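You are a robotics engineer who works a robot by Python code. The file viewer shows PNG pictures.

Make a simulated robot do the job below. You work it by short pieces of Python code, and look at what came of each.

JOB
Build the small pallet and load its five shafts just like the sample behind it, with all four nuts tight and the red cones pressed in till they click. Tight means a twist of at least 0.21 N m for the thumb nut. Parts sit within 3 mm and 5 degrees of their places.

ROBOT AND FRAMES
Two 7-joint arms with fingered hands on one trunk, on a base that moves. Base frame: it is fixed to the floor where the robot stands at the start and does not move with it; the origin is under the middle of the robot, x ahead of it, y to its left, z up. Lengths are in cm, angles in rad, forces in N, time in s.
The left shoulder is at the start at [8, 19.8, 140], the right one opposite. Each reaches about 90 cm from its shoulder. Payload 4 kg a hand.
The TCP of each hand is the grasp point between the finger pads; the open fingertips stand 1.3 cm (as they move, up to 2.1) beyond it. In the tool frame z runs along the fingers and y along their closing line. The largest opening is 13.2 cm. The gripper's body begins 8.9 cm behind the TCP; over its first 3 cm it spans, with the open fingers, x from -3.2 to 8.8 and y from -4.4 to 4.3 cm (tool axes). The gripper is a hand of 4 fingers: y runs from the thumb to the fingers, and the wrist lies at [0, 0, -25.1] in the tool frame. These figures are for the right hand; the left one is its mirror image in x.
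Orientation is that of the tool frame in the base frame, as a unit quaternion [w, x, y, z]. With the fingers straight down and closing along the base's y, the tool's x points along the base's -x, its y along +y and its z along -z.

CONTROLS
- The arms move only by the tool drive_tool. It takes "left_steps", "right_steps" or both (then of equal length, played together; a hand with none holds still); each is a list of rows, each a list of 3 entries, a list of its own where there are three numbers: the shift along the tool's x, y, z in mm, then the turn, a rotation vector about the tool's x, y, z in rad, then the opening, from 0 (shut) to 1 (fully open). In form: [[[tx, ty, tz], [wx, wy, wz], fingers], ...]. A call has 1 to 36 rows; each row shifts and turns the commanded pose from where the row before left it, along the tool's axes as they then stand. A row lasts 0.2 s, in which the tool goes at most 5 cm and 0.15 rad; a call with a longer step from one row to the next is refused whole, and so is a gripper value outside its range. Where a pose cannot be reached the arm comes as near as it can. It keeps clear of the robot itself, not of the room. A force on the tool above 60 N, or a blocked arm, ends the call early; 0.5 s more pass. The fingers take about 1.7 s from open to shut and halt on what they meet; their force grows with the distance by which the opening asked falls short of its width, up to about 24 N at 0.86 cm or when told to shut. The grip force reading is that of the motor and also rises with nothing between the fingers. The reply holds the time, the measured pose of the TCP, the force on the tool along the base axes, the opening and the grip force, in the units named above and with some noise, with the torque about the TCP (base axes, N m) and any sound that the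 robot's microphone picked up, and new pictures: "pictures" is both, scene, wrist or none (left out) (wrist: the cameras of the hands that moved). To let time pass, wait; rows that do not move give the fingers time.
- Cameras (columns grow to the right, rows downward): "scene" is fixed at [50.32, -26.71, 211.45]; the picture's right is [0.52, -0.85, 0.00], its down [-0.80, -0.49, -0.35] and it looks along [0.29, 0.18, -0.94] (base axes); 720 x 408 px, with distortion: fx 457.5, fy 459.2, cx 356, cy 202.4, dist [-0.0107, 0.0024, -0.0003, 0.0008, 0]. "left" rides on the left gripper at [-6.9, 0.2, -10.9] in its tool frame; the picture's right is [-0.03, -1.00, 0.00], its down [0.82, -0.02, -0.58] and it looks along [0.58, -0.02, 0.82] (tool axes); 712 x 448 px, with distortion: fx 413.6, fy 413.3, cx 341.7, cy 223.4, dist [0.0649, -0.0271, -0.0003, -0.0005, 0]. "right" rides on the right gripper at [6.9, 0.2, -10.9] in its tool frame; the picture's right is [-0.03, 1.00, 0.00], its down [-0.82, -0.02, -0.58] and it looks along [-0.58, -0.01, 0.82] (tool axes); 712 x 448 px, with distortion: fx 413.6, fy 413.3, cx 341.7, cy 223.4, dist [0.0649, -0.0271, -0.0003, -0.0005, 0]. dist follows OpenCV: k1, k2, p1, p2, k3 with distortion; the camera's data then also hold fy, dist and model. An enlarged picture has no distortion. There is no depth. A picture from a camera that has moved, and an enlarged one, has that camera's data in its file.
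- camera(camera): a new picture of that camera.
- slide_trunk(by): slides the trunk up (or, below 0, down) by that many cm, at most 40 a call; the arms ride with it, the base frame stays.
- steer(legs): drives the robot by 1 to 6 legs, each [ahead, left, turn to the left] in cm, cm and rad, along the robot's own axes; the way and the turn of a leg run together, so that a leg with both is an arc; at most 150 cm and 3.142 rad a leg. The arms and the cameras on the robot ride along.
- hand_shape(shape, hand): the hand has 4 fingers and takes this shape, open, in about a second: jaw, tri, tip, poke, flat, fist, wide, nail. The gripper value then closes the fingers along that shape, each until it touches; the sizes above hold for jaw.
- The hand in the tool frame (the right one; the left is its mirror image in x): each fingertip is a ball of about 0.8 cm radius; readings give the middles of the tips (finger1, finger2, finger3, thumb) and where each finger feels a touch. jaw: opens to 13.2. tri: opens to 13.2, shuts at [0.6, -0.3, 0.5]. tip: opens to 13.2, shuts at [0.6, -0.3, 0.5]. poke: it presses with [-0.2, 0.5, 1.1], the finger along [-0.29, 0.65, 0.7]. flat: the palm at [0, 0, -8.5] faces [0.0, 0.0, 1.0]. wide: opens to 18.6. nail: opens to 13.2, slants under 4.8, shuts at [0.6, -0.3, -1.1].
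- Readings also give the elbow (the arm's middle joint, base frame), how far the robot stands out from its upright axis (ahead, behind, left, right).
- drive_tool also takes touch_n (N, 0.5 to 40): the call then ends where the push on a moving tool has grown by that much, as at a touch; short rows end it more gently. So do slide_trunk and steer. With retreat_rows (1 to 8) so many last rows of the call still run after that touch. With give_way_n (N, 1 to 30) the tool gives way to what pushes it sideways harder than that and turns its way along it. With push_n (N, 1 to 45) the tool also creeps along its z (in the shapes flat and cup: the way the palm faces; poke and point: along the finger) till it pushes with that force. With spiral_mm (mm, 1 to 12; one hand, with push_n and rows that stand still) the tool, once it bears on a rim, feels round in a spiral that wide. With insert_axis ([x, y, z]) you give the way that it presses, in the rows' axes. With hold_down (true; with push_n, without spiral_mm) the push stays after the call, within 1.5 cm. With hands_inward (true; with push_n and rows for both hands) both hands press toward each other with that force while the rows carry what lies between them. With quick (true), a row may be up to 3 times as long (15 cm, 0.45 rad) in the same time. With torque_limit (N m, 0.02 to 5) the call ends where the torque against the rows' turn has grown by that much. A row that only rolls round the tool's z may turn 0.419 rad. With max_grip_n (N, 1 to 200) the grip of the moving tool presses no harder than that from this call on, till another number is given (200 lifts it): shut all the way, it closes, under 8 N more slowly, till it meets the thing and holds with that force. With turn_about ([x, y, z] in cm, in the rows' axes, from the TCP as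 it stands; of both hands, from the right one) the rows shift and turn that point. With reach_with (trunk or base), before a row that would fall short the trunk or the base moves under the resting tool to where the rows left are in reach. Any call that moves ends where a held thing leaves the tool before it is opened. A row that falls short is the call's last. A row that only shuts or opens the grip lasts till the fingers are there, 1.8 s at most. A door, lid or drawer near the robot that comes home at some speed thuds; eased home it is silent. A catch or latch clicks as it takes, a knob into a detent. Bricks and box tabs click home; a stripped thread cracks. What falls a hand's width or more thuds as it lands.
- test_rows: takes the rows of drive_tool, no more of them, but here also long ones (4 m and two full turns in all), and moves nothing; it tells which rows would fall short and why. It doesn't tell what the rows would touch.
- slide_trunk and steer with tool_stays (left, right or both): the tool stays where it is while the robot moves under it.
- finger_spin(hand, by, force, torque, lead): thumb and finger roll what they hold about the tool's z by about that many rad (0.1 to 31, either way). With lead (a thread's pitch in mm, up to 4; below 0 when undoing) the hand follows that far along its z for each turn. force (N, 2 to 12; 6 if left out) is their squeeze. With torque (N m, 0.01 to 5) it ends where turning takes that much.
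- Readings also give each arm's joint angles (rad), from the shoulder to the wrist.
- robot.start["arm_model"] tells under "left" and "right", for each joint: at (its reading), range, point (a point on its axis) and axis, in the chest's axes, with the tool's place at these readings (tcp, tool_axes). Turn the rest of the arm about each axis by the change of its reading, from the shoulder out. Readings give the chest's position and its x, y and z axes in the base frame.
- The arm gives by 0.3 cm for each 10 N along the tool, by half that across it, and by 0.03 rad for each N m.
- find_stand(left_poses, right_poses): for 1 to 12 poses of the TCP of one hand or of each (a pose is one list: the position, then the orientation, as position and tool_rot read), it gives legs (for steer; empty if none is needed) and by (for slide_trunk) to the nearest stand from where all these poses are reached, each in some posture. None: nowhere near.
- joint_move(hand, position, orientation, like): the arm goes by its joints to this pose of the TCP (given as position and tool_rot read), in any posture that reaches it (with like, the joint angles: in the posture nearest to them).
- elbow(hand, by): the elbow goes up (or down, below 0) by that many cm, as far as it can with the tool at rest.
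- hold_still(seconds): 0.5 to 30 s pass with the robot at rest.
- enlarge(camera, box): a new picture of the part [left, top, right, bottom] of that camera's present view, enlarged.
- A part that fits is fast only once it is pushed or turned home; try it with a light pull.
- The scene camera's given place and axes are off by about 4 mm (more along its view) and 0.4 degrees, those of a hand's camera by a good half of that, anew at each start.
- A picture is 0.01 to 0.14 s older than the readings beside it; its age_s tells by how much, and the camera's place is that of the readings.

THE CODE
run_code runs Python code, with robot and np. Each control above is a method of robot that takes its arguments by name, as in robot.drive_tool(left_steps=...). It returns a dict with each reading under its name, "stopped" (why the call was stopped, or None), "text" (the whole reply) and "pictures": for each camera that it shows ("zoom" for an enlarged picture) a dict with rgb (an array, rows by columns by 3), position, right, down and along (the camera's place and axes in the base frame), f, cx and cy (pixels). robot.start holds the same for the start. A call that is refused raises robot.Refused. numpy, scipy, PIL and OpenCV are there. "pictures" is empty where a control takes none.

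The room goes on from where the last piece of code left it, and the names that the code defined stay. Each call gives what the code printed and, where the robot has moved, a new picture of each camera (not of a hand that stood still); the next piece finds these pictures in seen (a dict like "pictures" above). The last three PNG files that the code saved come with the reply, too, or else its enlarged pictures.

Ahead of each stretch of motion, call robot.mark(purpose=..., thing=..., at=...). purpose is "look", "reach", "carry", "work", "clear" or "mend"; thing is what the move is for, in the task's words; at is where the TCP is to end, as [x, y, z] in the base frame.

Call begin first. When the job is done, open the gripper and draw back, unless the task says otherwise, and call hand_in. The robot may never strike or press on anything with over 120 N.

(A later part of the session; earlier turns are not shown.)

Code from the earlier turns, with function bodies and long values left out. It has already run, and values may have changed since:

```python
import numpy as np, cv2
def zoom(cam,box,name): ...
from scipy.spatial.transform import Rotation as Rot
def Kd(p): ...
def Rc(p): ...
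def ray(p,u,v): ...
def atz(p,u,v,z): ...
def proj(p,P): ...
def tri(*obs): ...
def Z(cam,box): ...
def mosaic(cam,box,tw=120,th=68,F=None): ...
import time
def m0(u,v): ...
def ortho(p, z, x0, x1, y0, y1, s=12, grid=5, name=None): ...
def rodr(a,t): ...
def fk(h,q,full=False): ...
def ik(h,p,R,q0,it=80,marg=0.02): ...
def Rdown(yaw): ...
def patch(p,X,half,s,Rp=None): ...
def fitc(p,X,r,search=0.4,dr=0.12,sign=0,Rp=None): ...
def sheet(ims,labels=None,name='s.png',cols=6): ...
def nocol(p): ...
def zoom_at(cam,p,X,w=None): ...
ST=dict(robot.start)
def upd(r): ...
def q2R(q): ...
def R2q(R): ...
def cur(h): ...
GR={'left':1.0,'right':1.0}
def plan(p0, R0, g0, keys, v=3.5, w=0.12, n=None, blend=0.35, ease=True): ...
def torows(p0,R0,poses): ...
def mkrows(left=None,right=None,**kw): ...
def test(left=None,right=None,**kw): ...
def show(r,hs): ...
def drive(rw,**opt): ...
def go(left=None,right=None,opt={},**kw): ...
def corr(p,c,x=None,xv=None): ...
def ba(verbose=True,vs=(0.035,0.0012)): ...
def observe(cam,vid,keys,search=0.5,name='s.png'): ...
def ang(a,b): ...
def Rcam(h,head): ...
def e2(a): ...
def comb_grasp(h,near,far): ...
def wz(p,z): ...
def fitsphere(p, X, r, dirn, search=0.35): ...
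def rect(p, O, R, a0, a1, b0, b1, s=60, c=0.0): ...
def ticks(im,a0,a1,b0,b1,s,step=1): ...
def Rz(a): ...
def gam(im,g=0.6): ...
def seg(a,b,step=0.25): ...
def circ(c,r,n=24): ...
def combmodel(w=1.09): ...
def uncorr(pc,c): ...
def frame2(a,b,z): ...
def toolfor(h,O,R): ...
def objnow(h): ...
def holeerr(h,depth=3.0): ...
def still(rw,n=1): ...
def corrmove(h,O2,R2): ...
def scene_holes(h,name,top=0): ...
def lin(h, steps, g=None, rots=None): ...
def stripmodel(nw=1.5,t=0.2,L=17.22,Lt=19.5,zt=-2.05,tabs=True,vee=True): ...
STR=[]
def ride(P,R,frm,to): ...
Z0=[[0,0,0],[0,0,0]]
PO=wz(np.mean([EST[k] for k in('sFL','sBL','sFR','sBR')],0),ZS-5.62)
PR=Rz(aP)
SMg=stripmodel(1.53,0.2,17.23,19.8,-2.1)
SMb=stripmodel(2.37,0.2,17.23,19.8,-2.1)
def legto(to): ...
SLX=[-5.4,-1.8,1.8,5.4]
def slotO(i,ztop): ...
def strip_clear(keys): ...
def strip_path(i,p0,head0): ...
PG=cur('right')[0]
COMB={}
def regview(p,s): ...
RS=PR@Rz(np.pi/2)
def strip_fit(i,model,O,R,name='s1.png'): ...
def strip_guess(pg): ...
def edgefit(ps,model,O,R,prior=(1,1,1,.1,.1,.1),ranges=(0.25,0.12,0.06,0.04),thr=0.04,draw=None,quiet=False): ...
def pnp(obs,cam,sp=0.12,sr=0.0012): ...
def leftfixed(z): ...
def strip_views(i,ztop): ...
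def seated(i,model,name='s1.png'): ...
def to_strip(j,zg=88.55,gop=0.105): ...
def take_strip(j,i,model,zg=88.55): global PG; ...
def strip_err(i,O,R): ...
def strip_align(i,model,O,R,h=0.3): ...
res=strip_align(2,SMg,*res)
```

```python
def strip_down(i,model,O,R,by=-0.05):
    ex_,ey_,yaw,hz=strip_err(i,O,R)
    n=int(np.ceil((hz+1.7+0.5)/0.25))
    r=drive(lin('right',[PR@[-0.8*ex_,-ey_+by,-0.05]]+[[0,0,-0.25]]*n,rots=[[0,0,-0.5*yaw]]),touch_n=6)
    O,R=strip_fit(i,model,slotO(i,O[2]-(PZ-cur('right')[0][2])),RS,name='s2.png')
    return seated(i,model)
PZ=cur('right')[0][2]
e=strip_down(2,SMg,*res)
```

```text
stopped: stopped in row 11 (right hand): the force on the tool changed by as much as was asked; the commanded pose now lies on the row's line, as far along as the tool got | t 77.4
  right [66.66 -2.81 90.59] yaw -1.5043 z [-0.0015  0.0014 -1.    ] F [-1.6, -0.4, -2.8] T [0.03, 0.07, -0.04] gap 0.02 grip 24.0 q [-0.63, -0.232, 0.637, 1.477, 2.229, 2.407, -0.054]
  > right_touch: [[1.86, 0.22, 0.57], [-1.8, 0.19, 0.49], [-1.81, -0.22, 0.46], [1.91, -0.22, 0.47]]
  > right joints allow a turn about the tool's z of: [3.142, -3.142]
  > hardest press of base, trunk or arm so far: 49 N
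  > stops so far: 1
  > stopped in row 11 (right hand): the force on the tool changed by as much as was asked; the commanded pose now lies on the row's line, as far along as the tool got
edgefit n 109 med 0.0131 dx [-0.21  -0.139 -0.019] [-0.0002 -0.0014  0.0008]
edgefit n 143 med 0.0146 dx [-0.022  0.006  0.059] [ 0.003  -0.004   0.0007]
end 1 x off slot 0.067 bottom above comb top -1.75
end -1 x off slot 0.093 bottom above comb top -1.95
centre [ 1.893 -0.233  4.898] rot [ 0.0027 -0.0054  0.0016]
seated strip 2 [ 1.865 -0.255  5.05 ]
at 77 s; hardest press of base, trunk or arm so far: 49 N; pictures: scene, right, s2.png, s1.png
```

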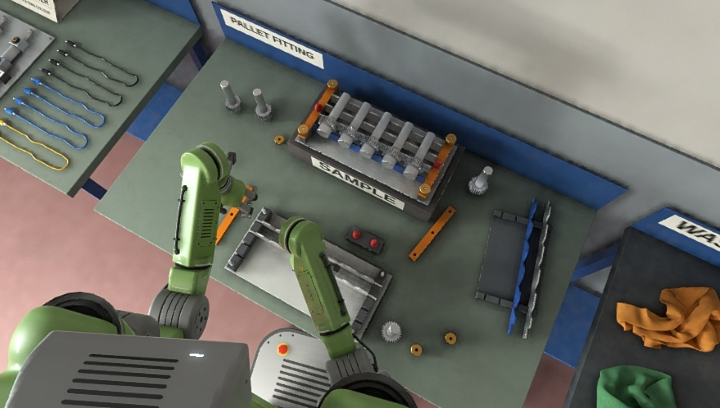

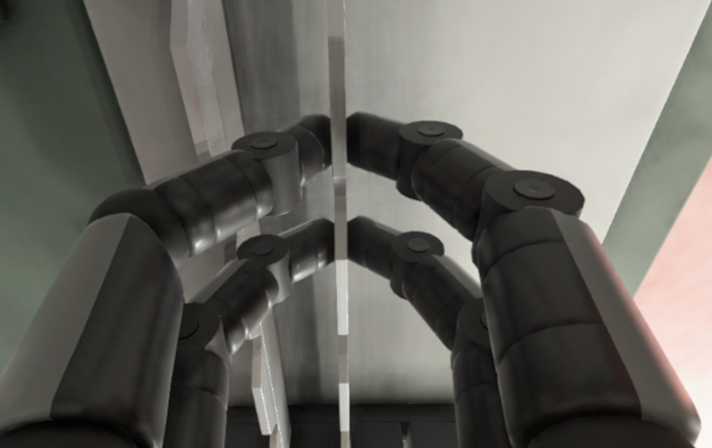

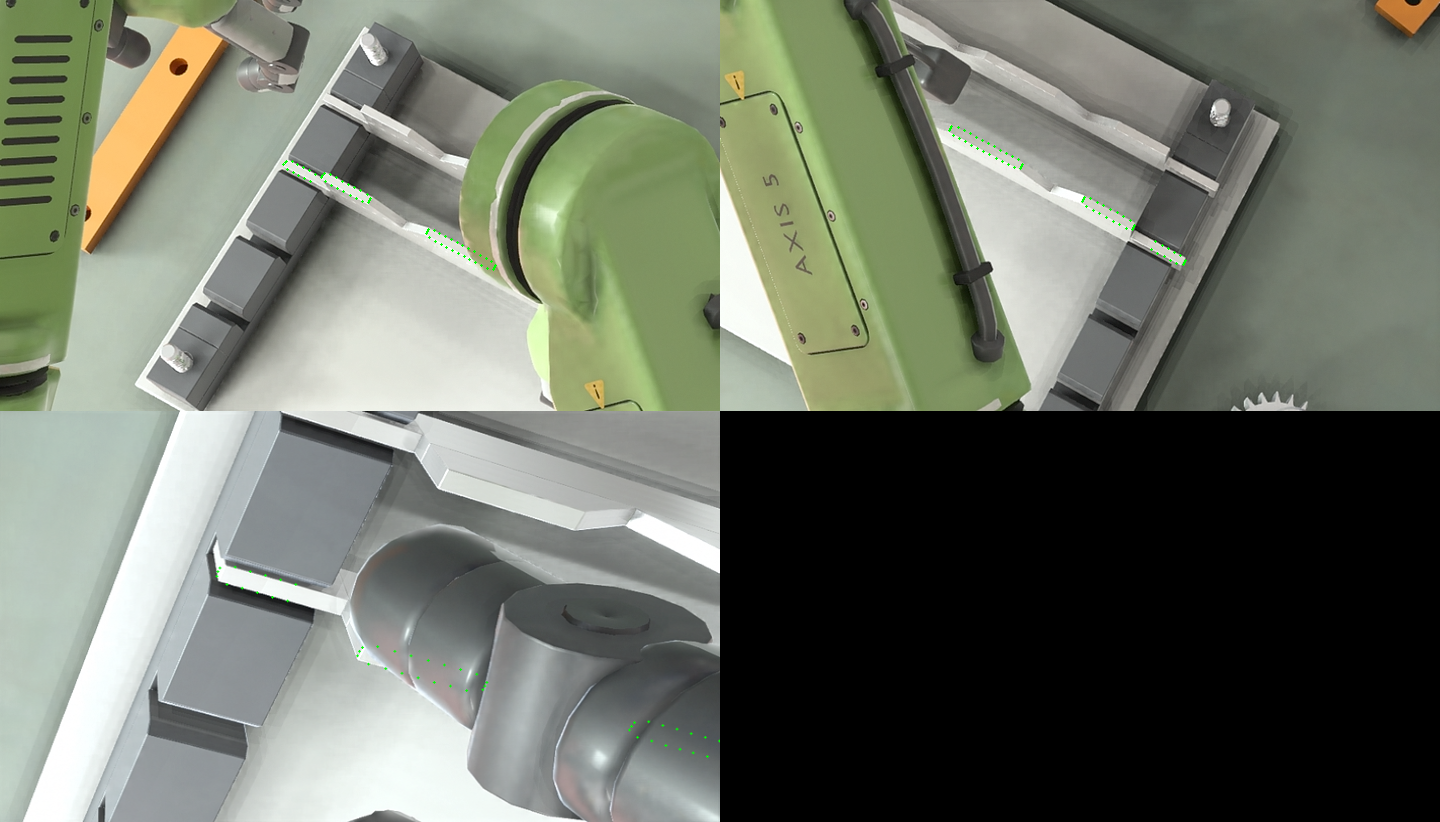

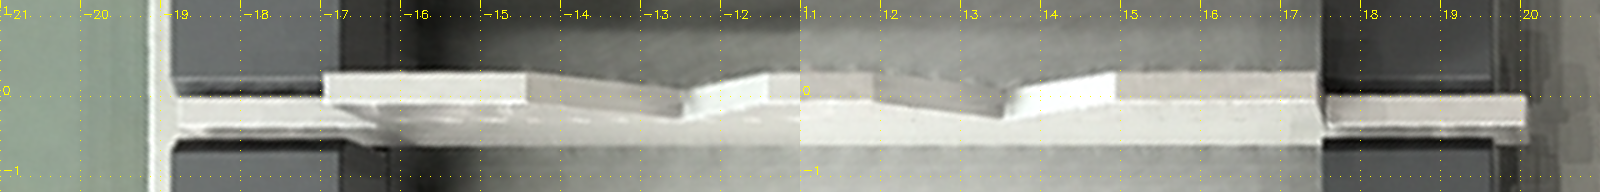

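```python
r=drive(still(lin('right',[PR@[-0.06,-e*0.95,0]])))
e=seated(2,SMg)
```

```text
stopped: None | t 77.9
  right [66.61 -2.61 90.66] yaw -1.5015 z [-1.0e-04  2.8e-03 -1.0e+00] F [-1.3, -0.4, -3.5] T [0.03, 0.0, -0.03] gap 0.02 grip 24.4 q [-0.635, -0.225, 0.635, 1.473, 2.227, 2.407, -0.049]
  > right_touch: [[1.71, 0.21, 0.47], [-1.84, 0.23, 0.51], [-1.76, -0.12, 0.5], [1.81, -0.19, 0.54]]
  > right joints allow a turn about the tool's z of: [3.142, -3.142]
  > hardest press of base, trunk or arm so far: 49 N
  > stops so far: 1
seated strip 2 [ 1.83  -0.011  5.05 ]
at 78 s; hardest press of base, trunk or arm so far: 49 N; pictures: scene, s1.png
```

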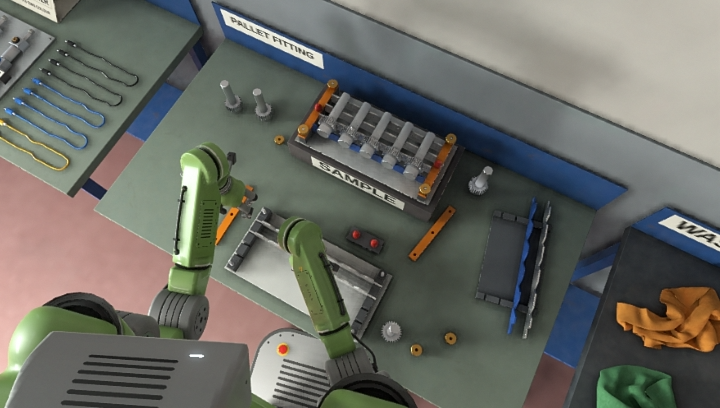

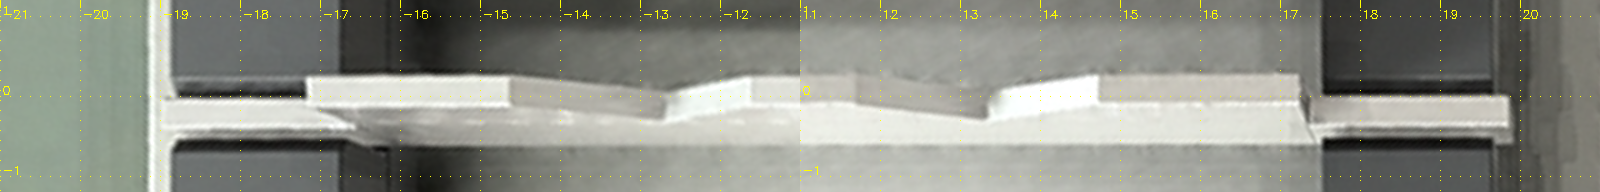

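```python
import re,ast
def tips_at(h,rows):
    tx=robot.test_rows(**{h+'_steps':rows})['text']
    l=[l for l in tx.split('\n') if 'fingertips at the last' in l and l.startswith(h)]
    return (np.array(ast.literal_eval(l[0].split('): ')[1])) if l else None),tx
for rows in ([Z0+[0]],[[[1500,0,0],[0,0,0],0]],[[[0,0,-1500],[0,0,0],0]]):
    print(tips_at('right',rows))
```

```text
(array([[66.1, -4.6, 90. ],
       [65.8, -1. , 90. ],
       [67.2, -0.9, 90.1],
       [67.4, -4.6, 90. ]]), 'every row is in reach\nright fingertips at the last pose, as now bent (base frame): [[66.1, -4.6, 90.0], [65.8, -1.0, 90.0], [67.2, -0.9, 90.1], [67.4, -4.6, 90.0]]')
(array([[  76.4, -154.2,   90.3],
       [  76.1, -150.6,   90.3],
       [  77.5, -150.5,   90.4],
       [  77.7, -154.2,   90.3]]), 'right hand would fall short: row 1 (row 1: the arm is stretched; short by 66.4 cm and 0.0 rad; no clear posture reaches the last pose from here; with reach_with the robot looks for a place from which the rows are in reach)\nright fingertips at the last pose, as now bent (base frame): [[76.4, -154.2, 90.3], [76.1, -150.6, 90.3], [77.5, -150.5, 90.4], [77.7, -154.2, 90.3]]')
(array([[ 66. ,  -4.3, 240. ],
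       [ 65.7,  -0.7, 240. ],
       [ 67.1,  -0.6, 240.1],
       [ 67.3,  -4.3, 240. ]]), 'right hand would fall short: row 1 (row 1: joint 3, 6 at its end (1 is at the shoulder); short by 132.9 cm and 0.0 rad; no clear posture reaches the last pose from here; with reach_with the robot looks for a place from which the rows are in reach)\nright fingertips at the last pose, as now bent (base frame): [[66.0, -4.3, 240.0], [65.7, -0.7, 240.0], [67.1, -0.6, 240.1], [67.3, -4.3, 240.0]]')
at 78 s; hardest press of base, trunk or arm so far: 49 N; pictures: scene
```

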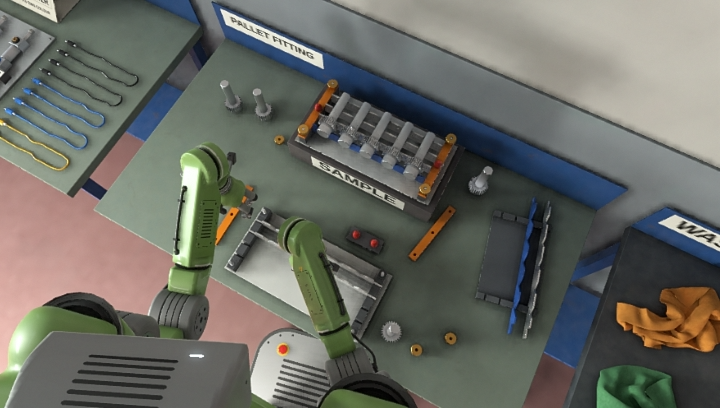

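```python
def cmd(h):
    g=GR[h]
    t0=tips_at(h,[Z0+[g]])[0].mean(0); tx=tips_at(h,[[[3500,0,0],[0,0,0],g]])[0].mean(0); tz=tips_at(h,[[[0,0,-3500],[0,0,0],g]])[0].mean(0)
    x=(tx-t0)/350; z=-(tz-t0)/350; U,_,Vt=np.linalg.svd(np.stack([x,np.cross(z,x),z],1)); R=U@Vt
    return t0-R@np.mean(ST[h+'_fingertips'],0),R
def mkrows(left=None,right=None,**kw):
    ks={h:k for h,k in(('left',left),('right',right)) if k}; c={h:cmd(h) for h in ks}
    N=kw.get('n') or max(len(plan(*c[h],GR[h],k,**kw)) for h,k in ks.items()); kw=dict(kw);kw['n']=N
    return {h+'_steps':torows(*c[h],plan(*c[h],GR[h],k,**kw)) for h,k in ks.items()}
c=cmd('right'); print(c[0],cur('right')[0],Rot.from_matrix(c[1]@cur('right')[1].T).as_rotvec())
r=to_strip(2,zg=88.3,gop=0.085)
```

```text
Traceback (most recent call last):
  File "code59", line 11, in <module>
    c=cmd('right'); print(c[0],cur('right')[0],Rot.from_matrix(c[1]@cur('right')[1].T).as_rotvec())
  File "code59", line 4, in cmd
    t0=tips_at(h,[Z0+[g]])[0].mean(0); tx=tips_at(h,[[[3500,0,0],[0,0,0],g]])[0].mean(0); tz=tips_at(h,[[[0,0,-3500],[0,0,0],g]])[0].mean(0)
                                          ~~~~~~~^^^^^^^^^^^^^^^^^^^^^^^^^^^^
  File "code58", line 4, in tips_at
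    tx=robot.test_rows(**{h+'_steps':rows})['text']
       ~~~~~~~~~~~~~~~^^^^^^^^^^^^^^^^^^^^^
Refused: 3500 is not a number from -1500 to 1500
at 78 s; hardest press of base, trunk or arm so far: 49 N; pictures: scene
```

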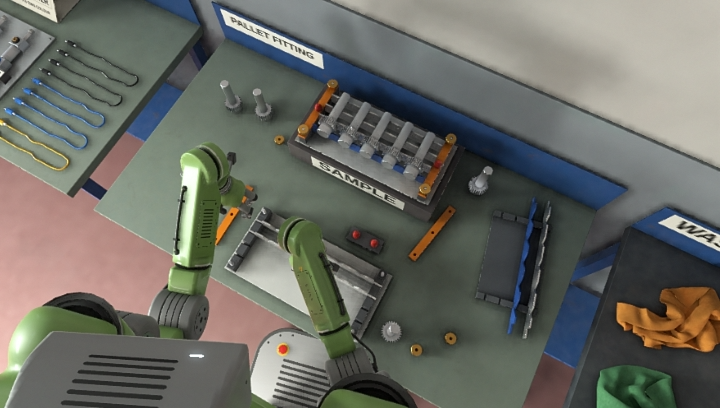

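```python
_cc={}
def cmd(h):
    key=(h,ST['clock'])
    if key in _cc: return _cc[key]
    g=GR[h]
    t0=tips_at(h,[Z0+[g]])[0].mean(0); tx=tips_at(h,[[[1500,0,0],[0,0,0],g]])[0].mean(0); tz=tips_at(h,[[[0,0,-1500],[0,0,0],g]])[0].mean(0)
    x=(tx-t0)/150; z=-(tz-t0)/150; U,_,Vt=np.linalg.svd(np.stack([x,np.cross(z,x),z],1)); R=U@Vt
    _cc[key]=(t0-R@np.mean(ST[h+'_fingertips'],0),R); return _cc[key]
t=time.time();c=cmd('right'); print(c[0],cur('right')[0],Rot.from_matrix(c[1]@cur('right')[1].T).as_rotvec(),time.time()-t)
r=to_strip(2,zg=88.3,gop=0.085)
print(cmd('right')[0],STR[2])
```

```text
[66.66003147 -2.74154478 90.50495812] [66.61 -2.61 90.66] [-0.00480711 -0.00076308 -0.00058674] 2.0337257385253906
stopped: None | t 79.4
  right [66.48 -2.76 90.54] yaw -1.4973 z [ 0.0014  0.0015 -1.    ] F [-2.7, 0.2, 1.2] T [0.01, -0.07, 0.08] gap 1.26 grip 0.1 q [-0.637, -0.225, 0.634, 1.473, 2.231, 2.402, -0.045]
  > left_mean force: [0.01, -0.22, 0.0]
  > right_mean force: [-1.29, -0.31, -0.08]
  > right_touch: [-, -, [-1.79, -3.61, -0.68], -]
  > right joints allow a turn about the tool's z of: [3.142, -3.142]
  > hardest press of base, trunk or arm so far: 49 N
  > stops so far: 1
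stopped: None | t 84.7
  right [ 98.1  -51.62  90.88] yaw -2.8810 z [-0.0017 -0.0022 -1.    ] F [0.3, -0.9, -0.4] T [0.0, -0.01, -0.02] gap 1.49 grip 0.0 q [0.651, 0.702, 0.152, 0.735, 2.515, 1.93, 0.335]
  > right joints allow a turn about the tool's z of: [2.618, -3.491]
  > hardest press of base, trunk or arm so far: 49 N
  > stops so far: 1
[ 97.97010633 -51.59331481  90.59997339] (array([ 97.9978181 , -51.56862518,  89.3198293 ]), np.float64(0.2588787632283995))
at 85 s; hardest press of base, trunk or arm so far: 49 N; pictures: scene, right
```

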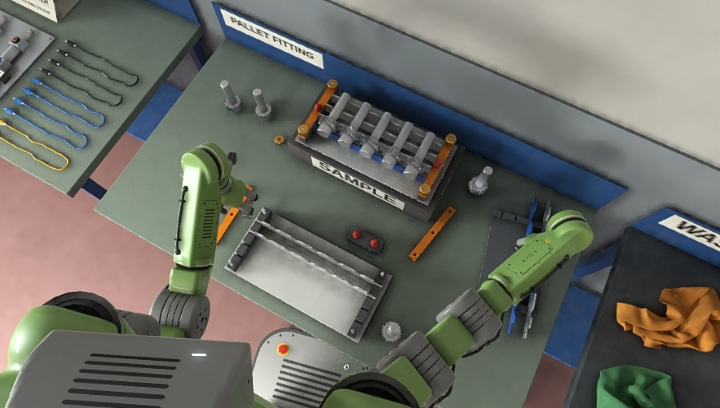

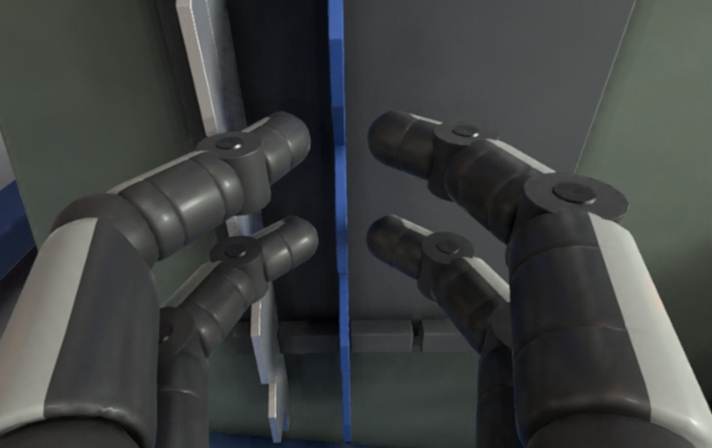

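```python
seated(3,SMg,'s2.png'); seated(2,SMg,'s3.png')
def take_strip(j,i,model,zg=88.55):
    global PG
    O,a=STR[j]; p,R=cur('right'); GR['right']=0.08
    rw=mkrows(None,[(wz(O,zg),Rcam('right',a+np.pi),0.08)],v=1.2); rw['right_steps']+=[Z0+[0.0]]
    r=drive(rw); PG=cur('right')[0]
    if r['stopped'] or r['right_grip_force']<15: print('CHECK'); return
    ks=strip_path(i,PG,a+np.pi); strip_clear(ks)
    rw=still(mkrows(None,ks,v=3.2,w=0.13),2); tx=robot.test_rows(**rw)['text']; print(tx)
    if 'every row' not in tx: return
    robot.mark(purpose="carry",thing="the strip, into its slots",at=[float(x) for x in slotO(i,90.6)])
    r=drive(rw)
    return strip_fit(i,model,*strip_guess(PG))
res=take_strip(2,0,SMb,zg=88.3)
```

```text
seated strip 3 [ 5.357 -0.081  5.05 ]
seated strip 2 [1.864 0.045 5.05 ]
stopped: None | t 87.5
  right [ 98.01 -51.67  88.32] yaw -2.8810 z [ 3.e-04 -2.e-03 -1.e+00] F [0.8, -0.2, -0.5] T [-0.01, -0.05, -0.01] gap 0.01 grip 24.3 q [0.651, 0.745, 0.079, 0.677, 2.573, 1.812, 0.393]
  > right_touch: [[1.78, 0.22, 0.38], [-1.87, 0.09, 0.51], [-1.74, -0.2, 0.5], [1.9, -0.19, 0.41]]
  > right joints allow a turn about the tool's z of: [2.618, -3.491]
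  > hardest press of base, trunk or arm so far: 49 N
  > stops so far: 1
{'h1': 3.1, 'h2': 9.0, 'sample': 3.6, 'sFL': 2.2, 'sBL': 13.1, 'sFR': 2.3, 'sBR': 13.1}
every row is in reach
right fingertips at the last pose, as now bent (base frame): [[58.7, -4.8, 92.5], [58.5, -1.2, 92.5], [59.9, -1.1, 92.5], [60.1, -4.8, 92.6]]
stopped: None | t 94.5
  right [59.17 -3.05 93.  ] yaw -1.5128 z [-0.0043  0.0013 -1.    ] F [0.5, 0.2, -4.6] T [0.0, 0.02, -0.04] gap 0.07 grip 24.0 q [-0.812, -0.36, 0.674, 1.651, 2.1, 2.576, 0.01]
  > left_mean force: [-0.11, 0.05, 0.05]
  > right_mean force: [0.16, -0.11, -3.74]
  > right_touch: [[1.8, 0.22, 0.43], [-1.77, 0.16, 0.54], [-1.8, -0.24, 0.47], [1.91, -0.15, 0.38]]
  > right joints allow a turn about the tool's z of: [3.142, -3.316]
  > hardest press of base, trunk or arm so far: 49 N
  > stops so far: 1
edgefit n 78 med 0.0123 dx [-0.104 -0.05   0.012] [-0.0157  0.0001 -0.0065]
edgefit n 116 med 0.0176 dx [-0.017  0.006  0.101] [ 0.0019 -0.0028  0.0001]
end 1 x off slot 0.116 bottom above comb top 1.09
end -1 x off slot -0.270 bottom above comb top 0.93
centre [-5.51  -0.251  7.762] rot [-0.0096 -0.0042 -0.0096]
at 94 s; hardest press of base, trunk or arm so far: 49 N; pictures: scene, right, s2.png, s3.png, s1.png
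```

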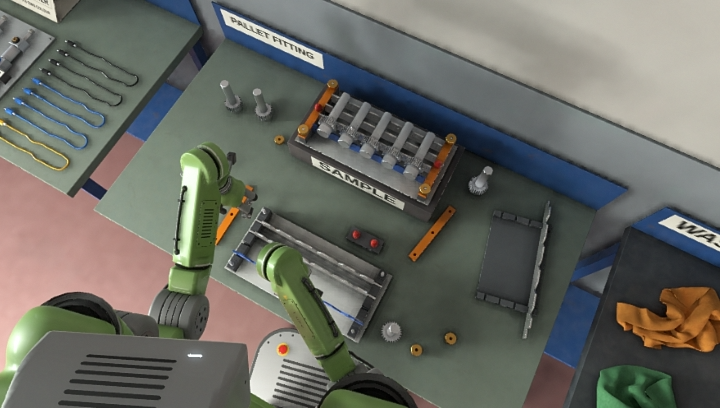

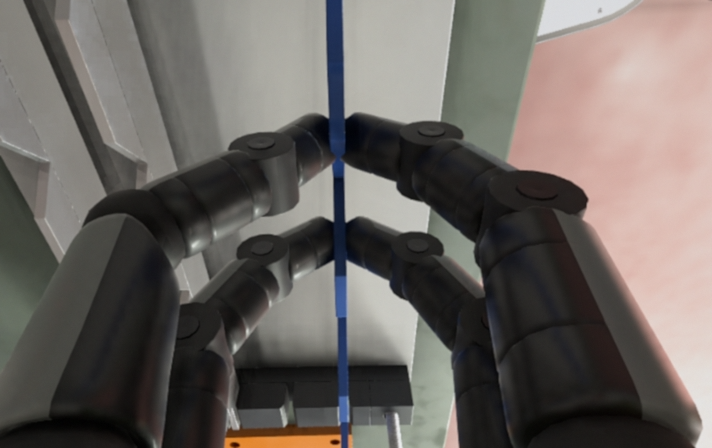

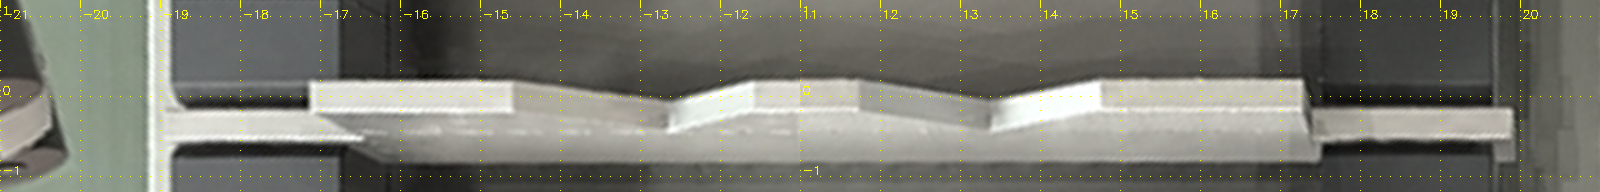

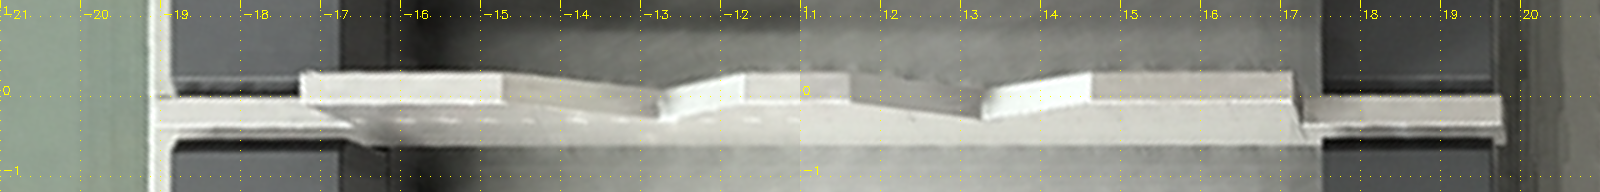

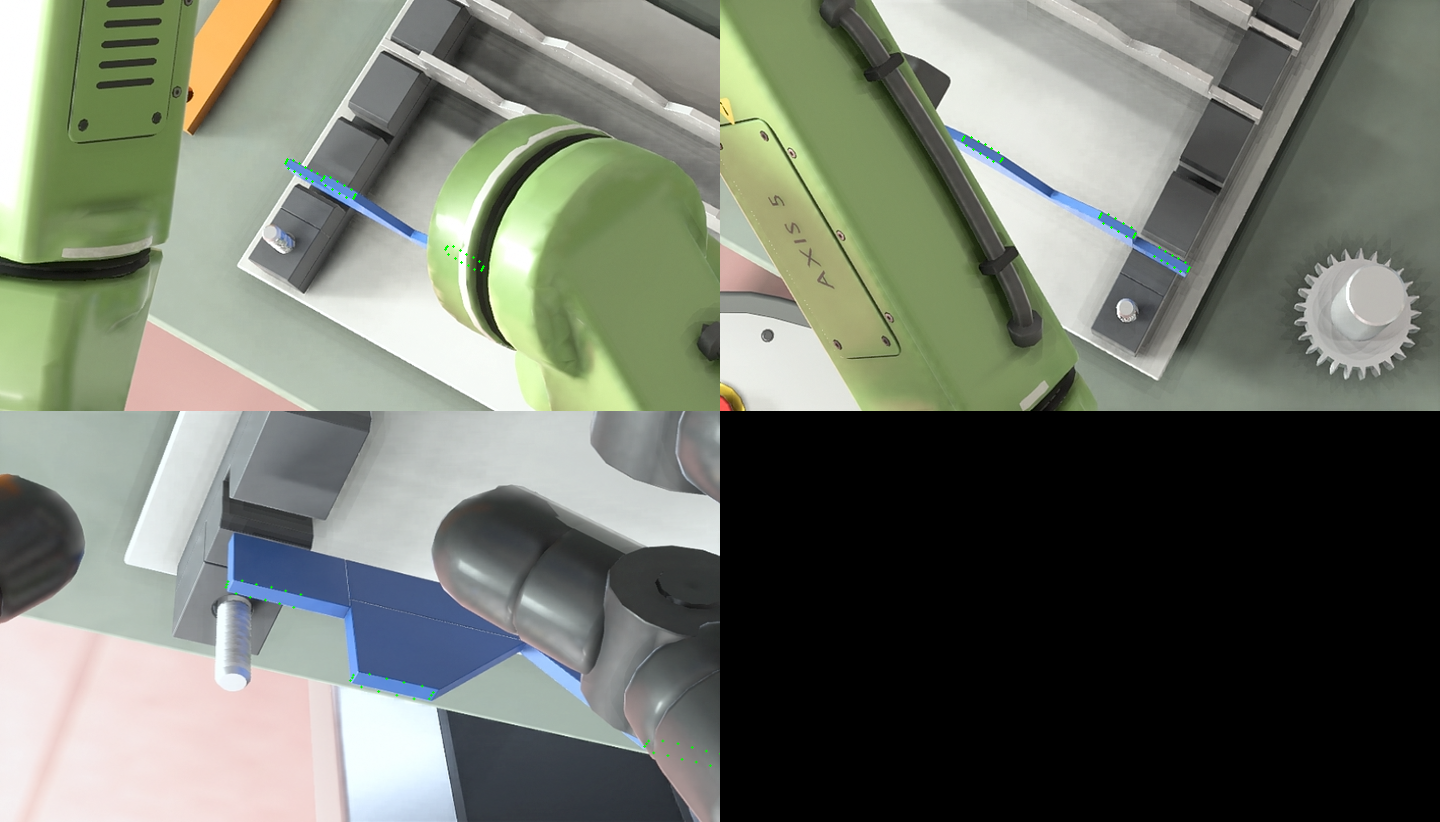

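```python
res=strip_align(0,SMb,*res,h=0.35); print(np.round(strip_err(0,*res),3))
```

```text
err [-0.086 -0.251 -0.01   0.934]
stopped: None | t 95.4
  right [59.29 -2.71 92.47] yaw -1.4986 z [-0.0042 -0.0016 -1.    ] F [0.3, -0.1, -3.8] T [0.0, 0.01, 0.01] gap 0.07 grip 24.2 q [-0.81, -0.337, 0.646, 1.641, 2.126, 2.545, 0.021]
  > right_touch: [[1.75, 0.17, 0.35], [-1.79, 0.22, 0.44], [-1.73, -0.23, 0.49], [1.92, -0.2, 0.34]]
  > right joints allow a turn about the tool's z of: [3.142, -3.316]
  > hardest press of base, trunk or arm so far: 49 N
  > stops so far: 1
edgefit n 81 med 0.0136 dx [ 0.032 -0.119 -0.031] [-0.0028  0.0045  0.0039]
edgefit n 119 med 0.0205 dx [-0.001 -0.006 -0.045] [ 0.0061 -0.0038  0.0004]
end 1 x off slot 0.043 bottom above comb top 0.42
end -1 x off slot 0.201 bottom above comb top 0.29
centre [-5.298  0.032  7.103] rot [-0.0062 -0.0035  0.0051]
[0.116 0.032 0.004 0.29 ]
at 95 s; hardest press of base, trunk or arm so far: 49 N; pictures: scene, right, s1.png
```

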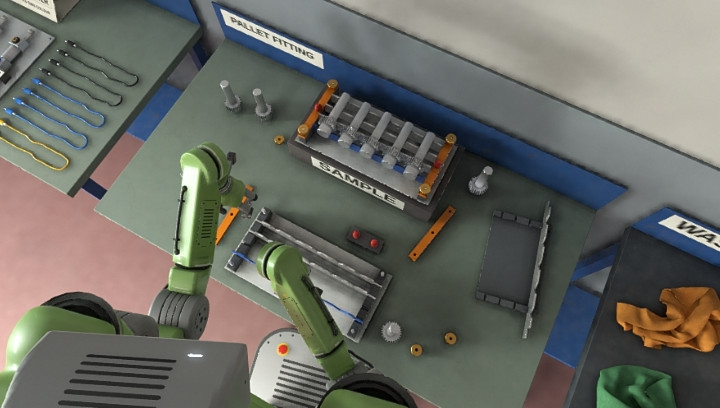

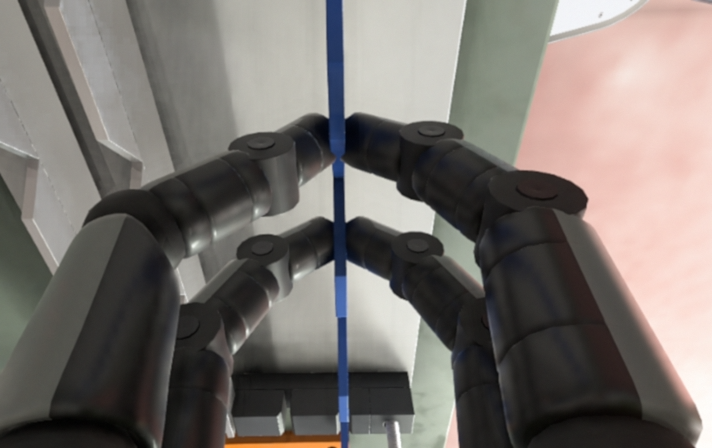

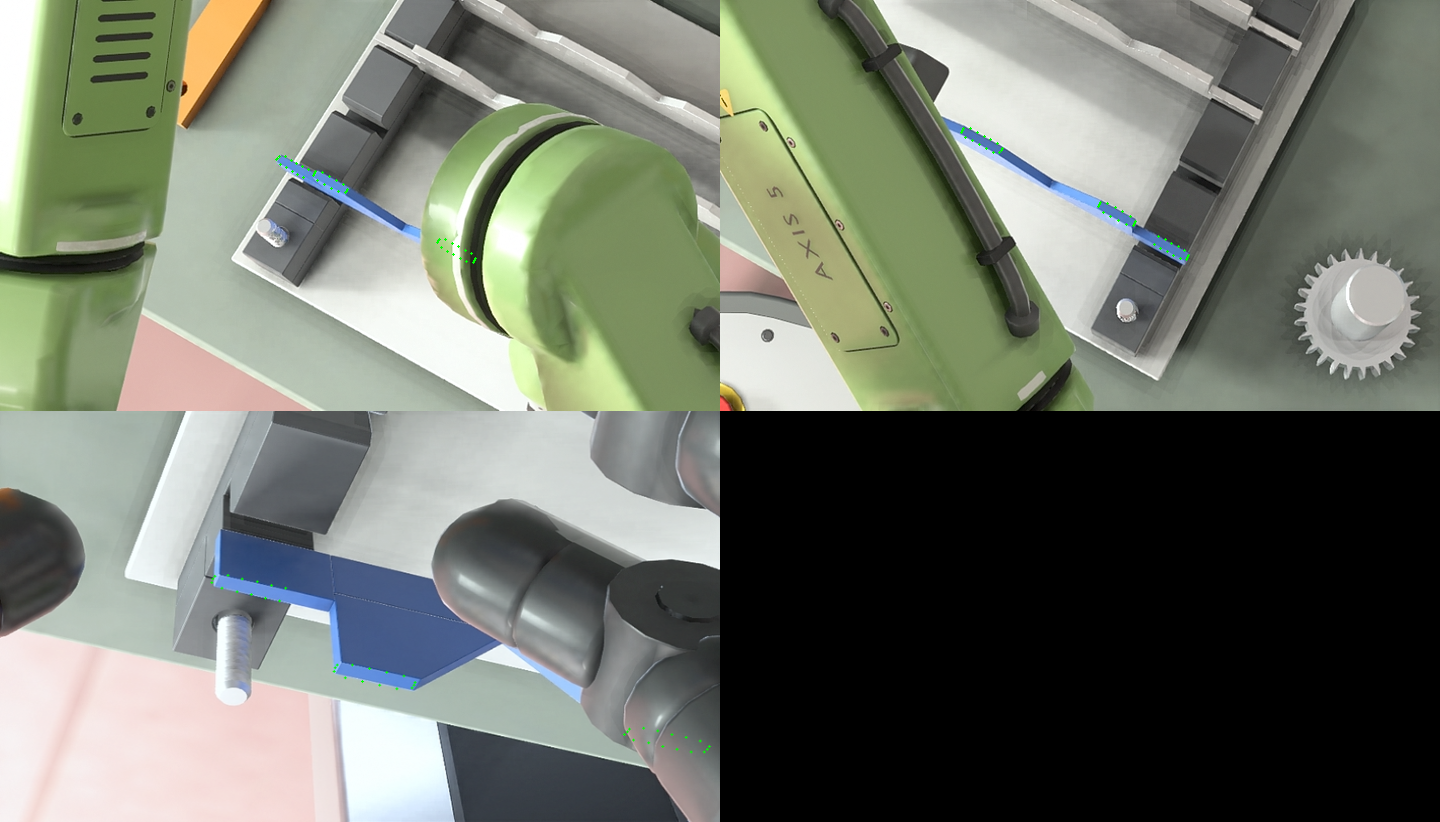

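```python
PZ=cur('right')[0][2]
e=strip_down(0,SMb,*res,by=0.0)
```

```text
stopped: stopped in row 11 (right hand): the force on the tool changed by as much as was asked; the commanded pose now lies on the row's line, as far along as the tool got | t 98.3
  right [59.24 -2.74 90.21] yaw -1.4986 z [-0.0042 -0.0016 -1.    ] F [0.9, -0.3, -2.5] T [-0.01, -0.01, -0.04] gap 0.09 grip 24.1 q [-0.813, -0.309, 0.559, 1.648, 2.208, 2.438, 0.106]
  > right_touch: [[1.86, 0.27, 0.43], [-1.79, 0.13, 0.4], [-1.83, -0.29, 0.51], [1.94, -0.19, 0.4]]
  > right joints allow a turn about the tool's z of: [2.967, -3.316]
  > hardest press of base, trunk or arm so far: 49 N
  > stops so far: 1
  > stopped in row 11 (right hand): the force on the tool changed by as much as was asked; the commanded pose now lies on the row's line, as far along as the tool got
edgefit n 79 med 0.0134 dx [ 0.074 -0.056 -0.002] [0.0024 0.002  0.0007]
edgefit n 110 med 0.0176 dx [-0.003  0.009  0.083] [ 0.0014 -0.0066  0.0007]
end 1 x off slot -0.021 bottom above comb top -1.74
end -1 x off slot -0.000 bottom above comb top -1.91
centre [-5.392  0.071  4.924] rot [ 0.0038 -0.0046  0.0014]
seated strip 0 [-5.406  0.046  5.05 ]
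at 98 s; hardest press of base, trunk or arm so far: 49 N; pictures: scene, right, s2.png, s1.png
```

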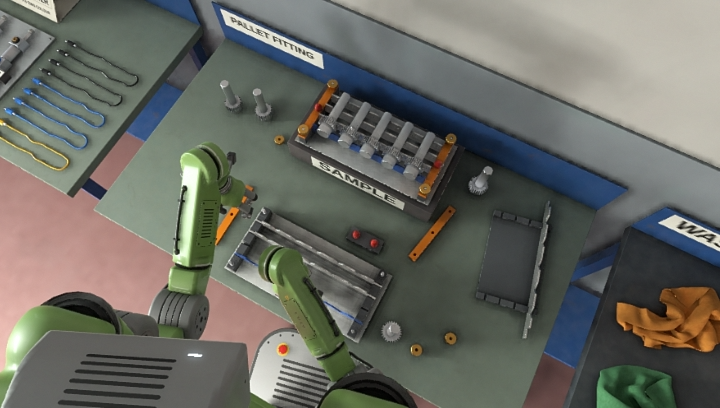

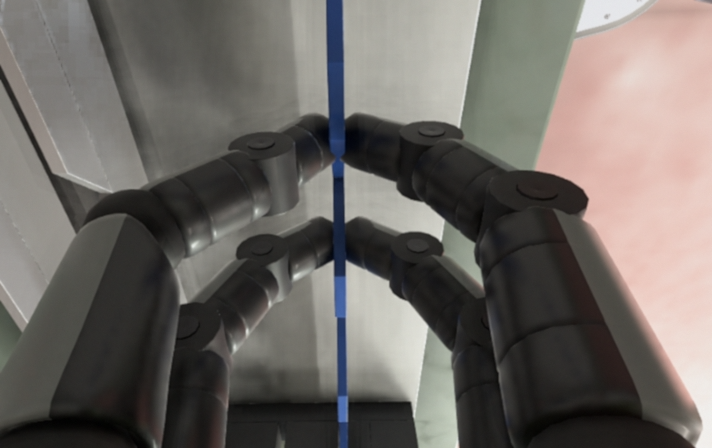

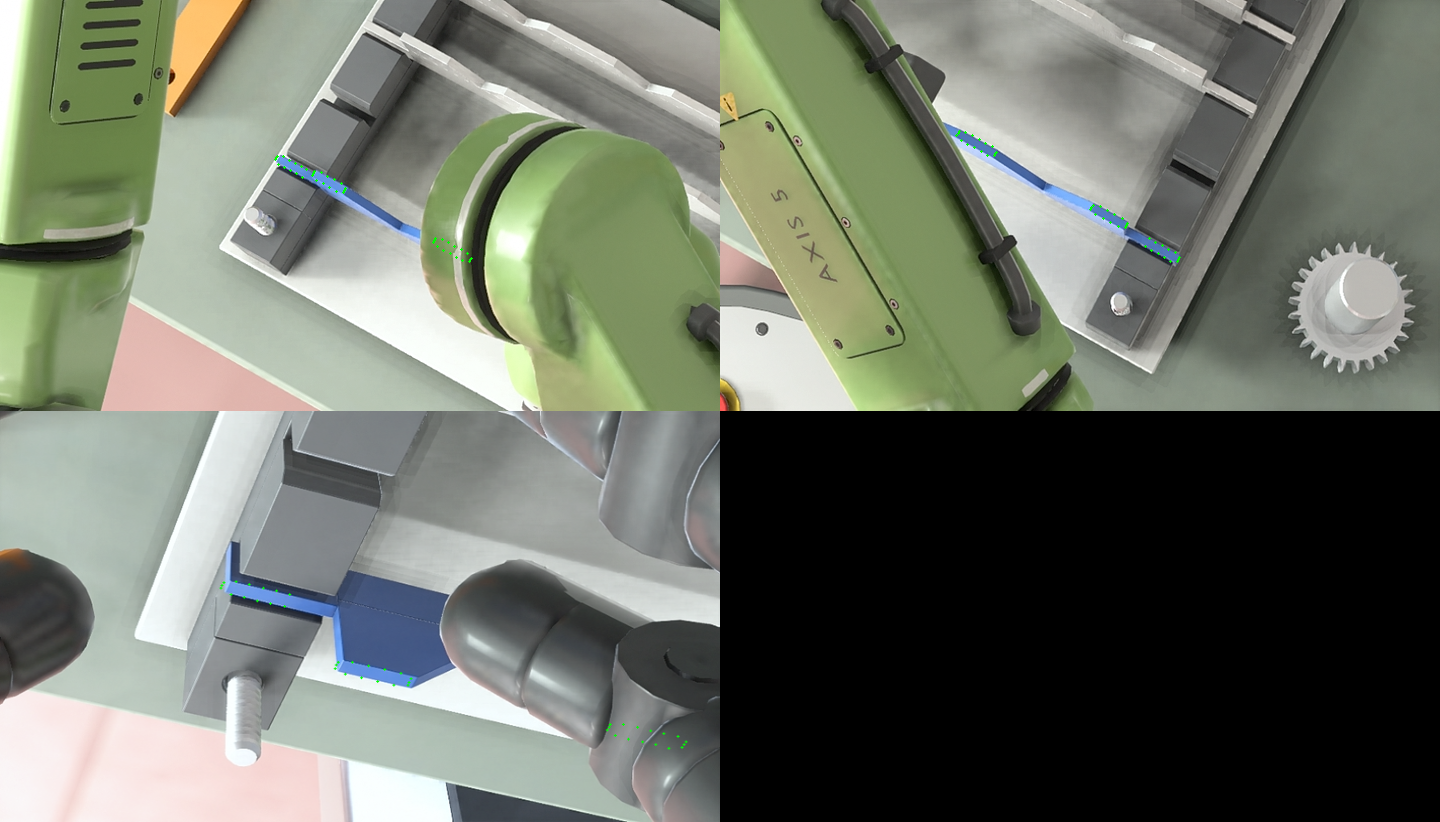

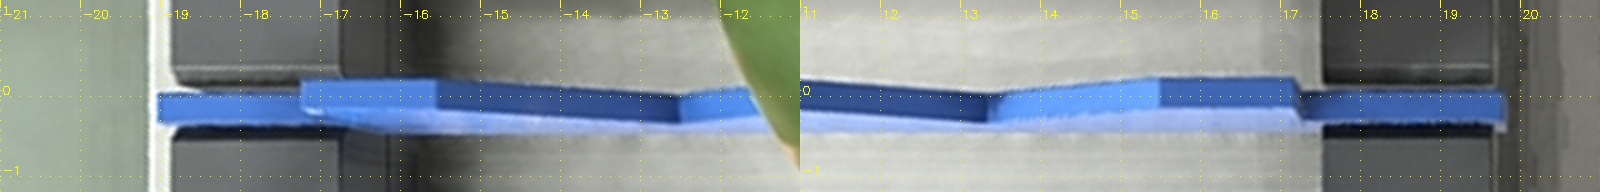

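```python
O,a=STR[3]
test(None,[(wz(cur('right')[0],95.3),None,None),([79,-26,97],Rcam('right',a+np.pi+0.7),0.125),(wz(O-1.0*e2(a),95.5),Rcam('right',a+np.pi),None),(wz(O,93),None,None),(wz(O,88.7),None,None)])
r=to_strip(3,zg=88.7,gop=0.095)
```

```text
25 rows: every row is in reach
right fingertips at the last pose, as now bent (base frame): [[97.1, -55.1, 88.4], [100.6, -54.3, 88.4], [100.9, -55.6, 88.3], [97.3, -56.5, 88.4]]
stopped: None | t 99.5
  right [59.21 -2.73 90.16] yaw -1.4986 z [-2.8e-03 -1.0e-04 -1.0e+00] F [1.0, -0.2, -0.2] T [0.0, -0.01, -0.03] gap 1.24 grip 0.1 q [-0.813, -0.307, 0.555, 1.648, 2.21, 2.435, 0.108]
  > left_mean force: [-0.11, -0.05, 0.0]
  > right_mean force: [0.56, -0.64, 0.34]
  > right joints allow a turn about the tool's z of: [2.967, -3.316]
  > hardest press of base, trunk or arm so far: 49 N
  > stops so far: 1
stopped: None | t 105.6
  right [ 98.96 -55.63  91.  ] yaw -2.8849 z [-3.e-04  2.e-03 -1.e+00] F [0.0, 1.2, 0.4] T [0.01, -0.02, 0.03] gap 1.73 grip 0.1 q [0.71, 0.892, 0.028, 0.559, 2.59, 1.782, 0.347]
  > right joints allow a turn about the tool's z of: [2.618, -3.316]
  > hardest press of base, trunk or arm so far: 49 N
  > stops so far: 1
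at 106 s; hardest press of base, trunk or arm so far: 49 N; pictures: scene, right
```

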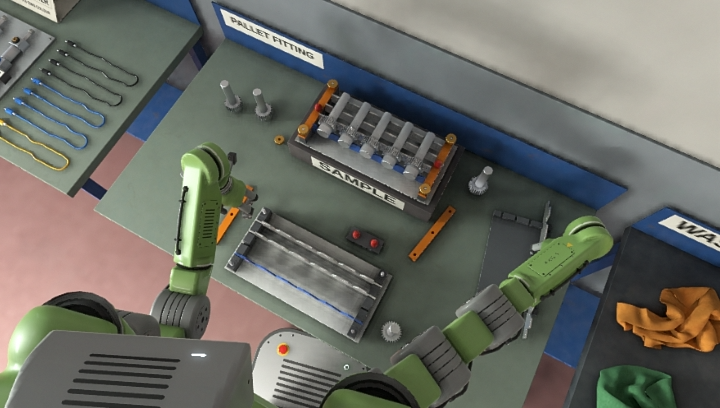

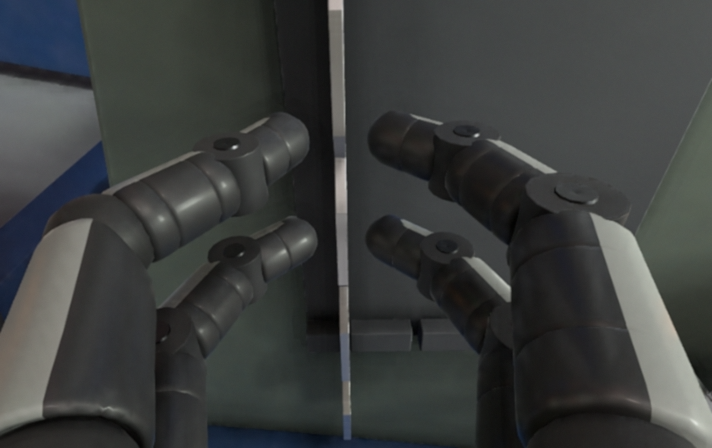

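```python
seated(0,SMb,'s2.png')
res=take_strip(3,1,SMg,zg=88.7)
print(np.round(strip_err(1,*res),3))
```

```text
seated strip 0 [-5.393  0.045  5.05 ]
stopped: None | t 108.3
  right [ 98.95 -55.41  88.67] yaw -2.8830 z [-0.0025  0.0037 -1.    ] F [-0.6, -1.6, -2.0] T [0.0, 0.02, 0.06] gap 0.03 grip 24.3 q [0.707, 1.009, -0.094, 0.438, 2.662, 1.614, 0.422]
  > right_touch: [[1.9, 0.23, 0.42], [-1.77, 0.27, 0.52], [-1.76, -0.21, 0.47], [1.9, -0.2, 0.46]]
  > right joints allow a turn about the tool's z of: [2.443, -3.491]
  > hardest press of base, trunk or arm so far: 49 N
  > stops so far: 1
{'h1': 5.2, 'h2': 9.9, 'sample': 3.6, 'sFL': 5.8, 'sBL': 9.5, 'sFR': 5.9, 'sBR': 9.5}
every row is in reach
right fingertips at the last pose, as now bent (base frame): [[62.3, -4.6, 92.8], [62.1, -1.0, 92.8], [63.4, -0.9, 92.8], [63.6, -4.6, 92.8]]
stopped: None | t 115.3
  right [62.94 -2.76 93.41] yaw -1.5114 z [-0.0013 -0.0043 -1.    ] F [0.7, 0.1, -3.3] T [0.0, 0.03, 0.02] gap 0.03 grip 23.9 q [-0.723, -0.318, 0.719, 1.552, 2.11, 2.557, -0.065]
  > left_mean force: [-0.09, -0.14, -0.03]
  > right_mean force: [0.02, 0.39, -4.02]
  > right_touch: [[1.95, 0.35, 0.47], [-1.82, 0.19, 0.47], [-1.81, -0.23, 0.54], [1.9, -0.08, 0.56]]
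  > right joints allow a turn about the tool's z of: [3.316, -3.316]
  > hardest press of base, trunk or arm so far: 49 N
  > stops so far: 1
edgefit n 94 med 0.0358 dx [-0.008 -0.072  0.047] [-0.0196 -0.0043 -0.001 ]
edgefit n 135 med 0.0222 dx [-0.06   0.005  0.017] [-0.0076 -0.0088  0.0005]
end 1 x off slot 0.239 bottom above comb top 1.19
end -1 x off slot 0.132 bottom above comb top 0.86
centre [-1.708 -0.136  7.773] rot [-0.0257 -0.0089 -0.0022]
[ 0.161 -0.136 -0.003  0.86 ]
at 115 s; hardest press of base, trunk or arm so far: 49 N; pictures: scene, right, s2.png, s1.png
```

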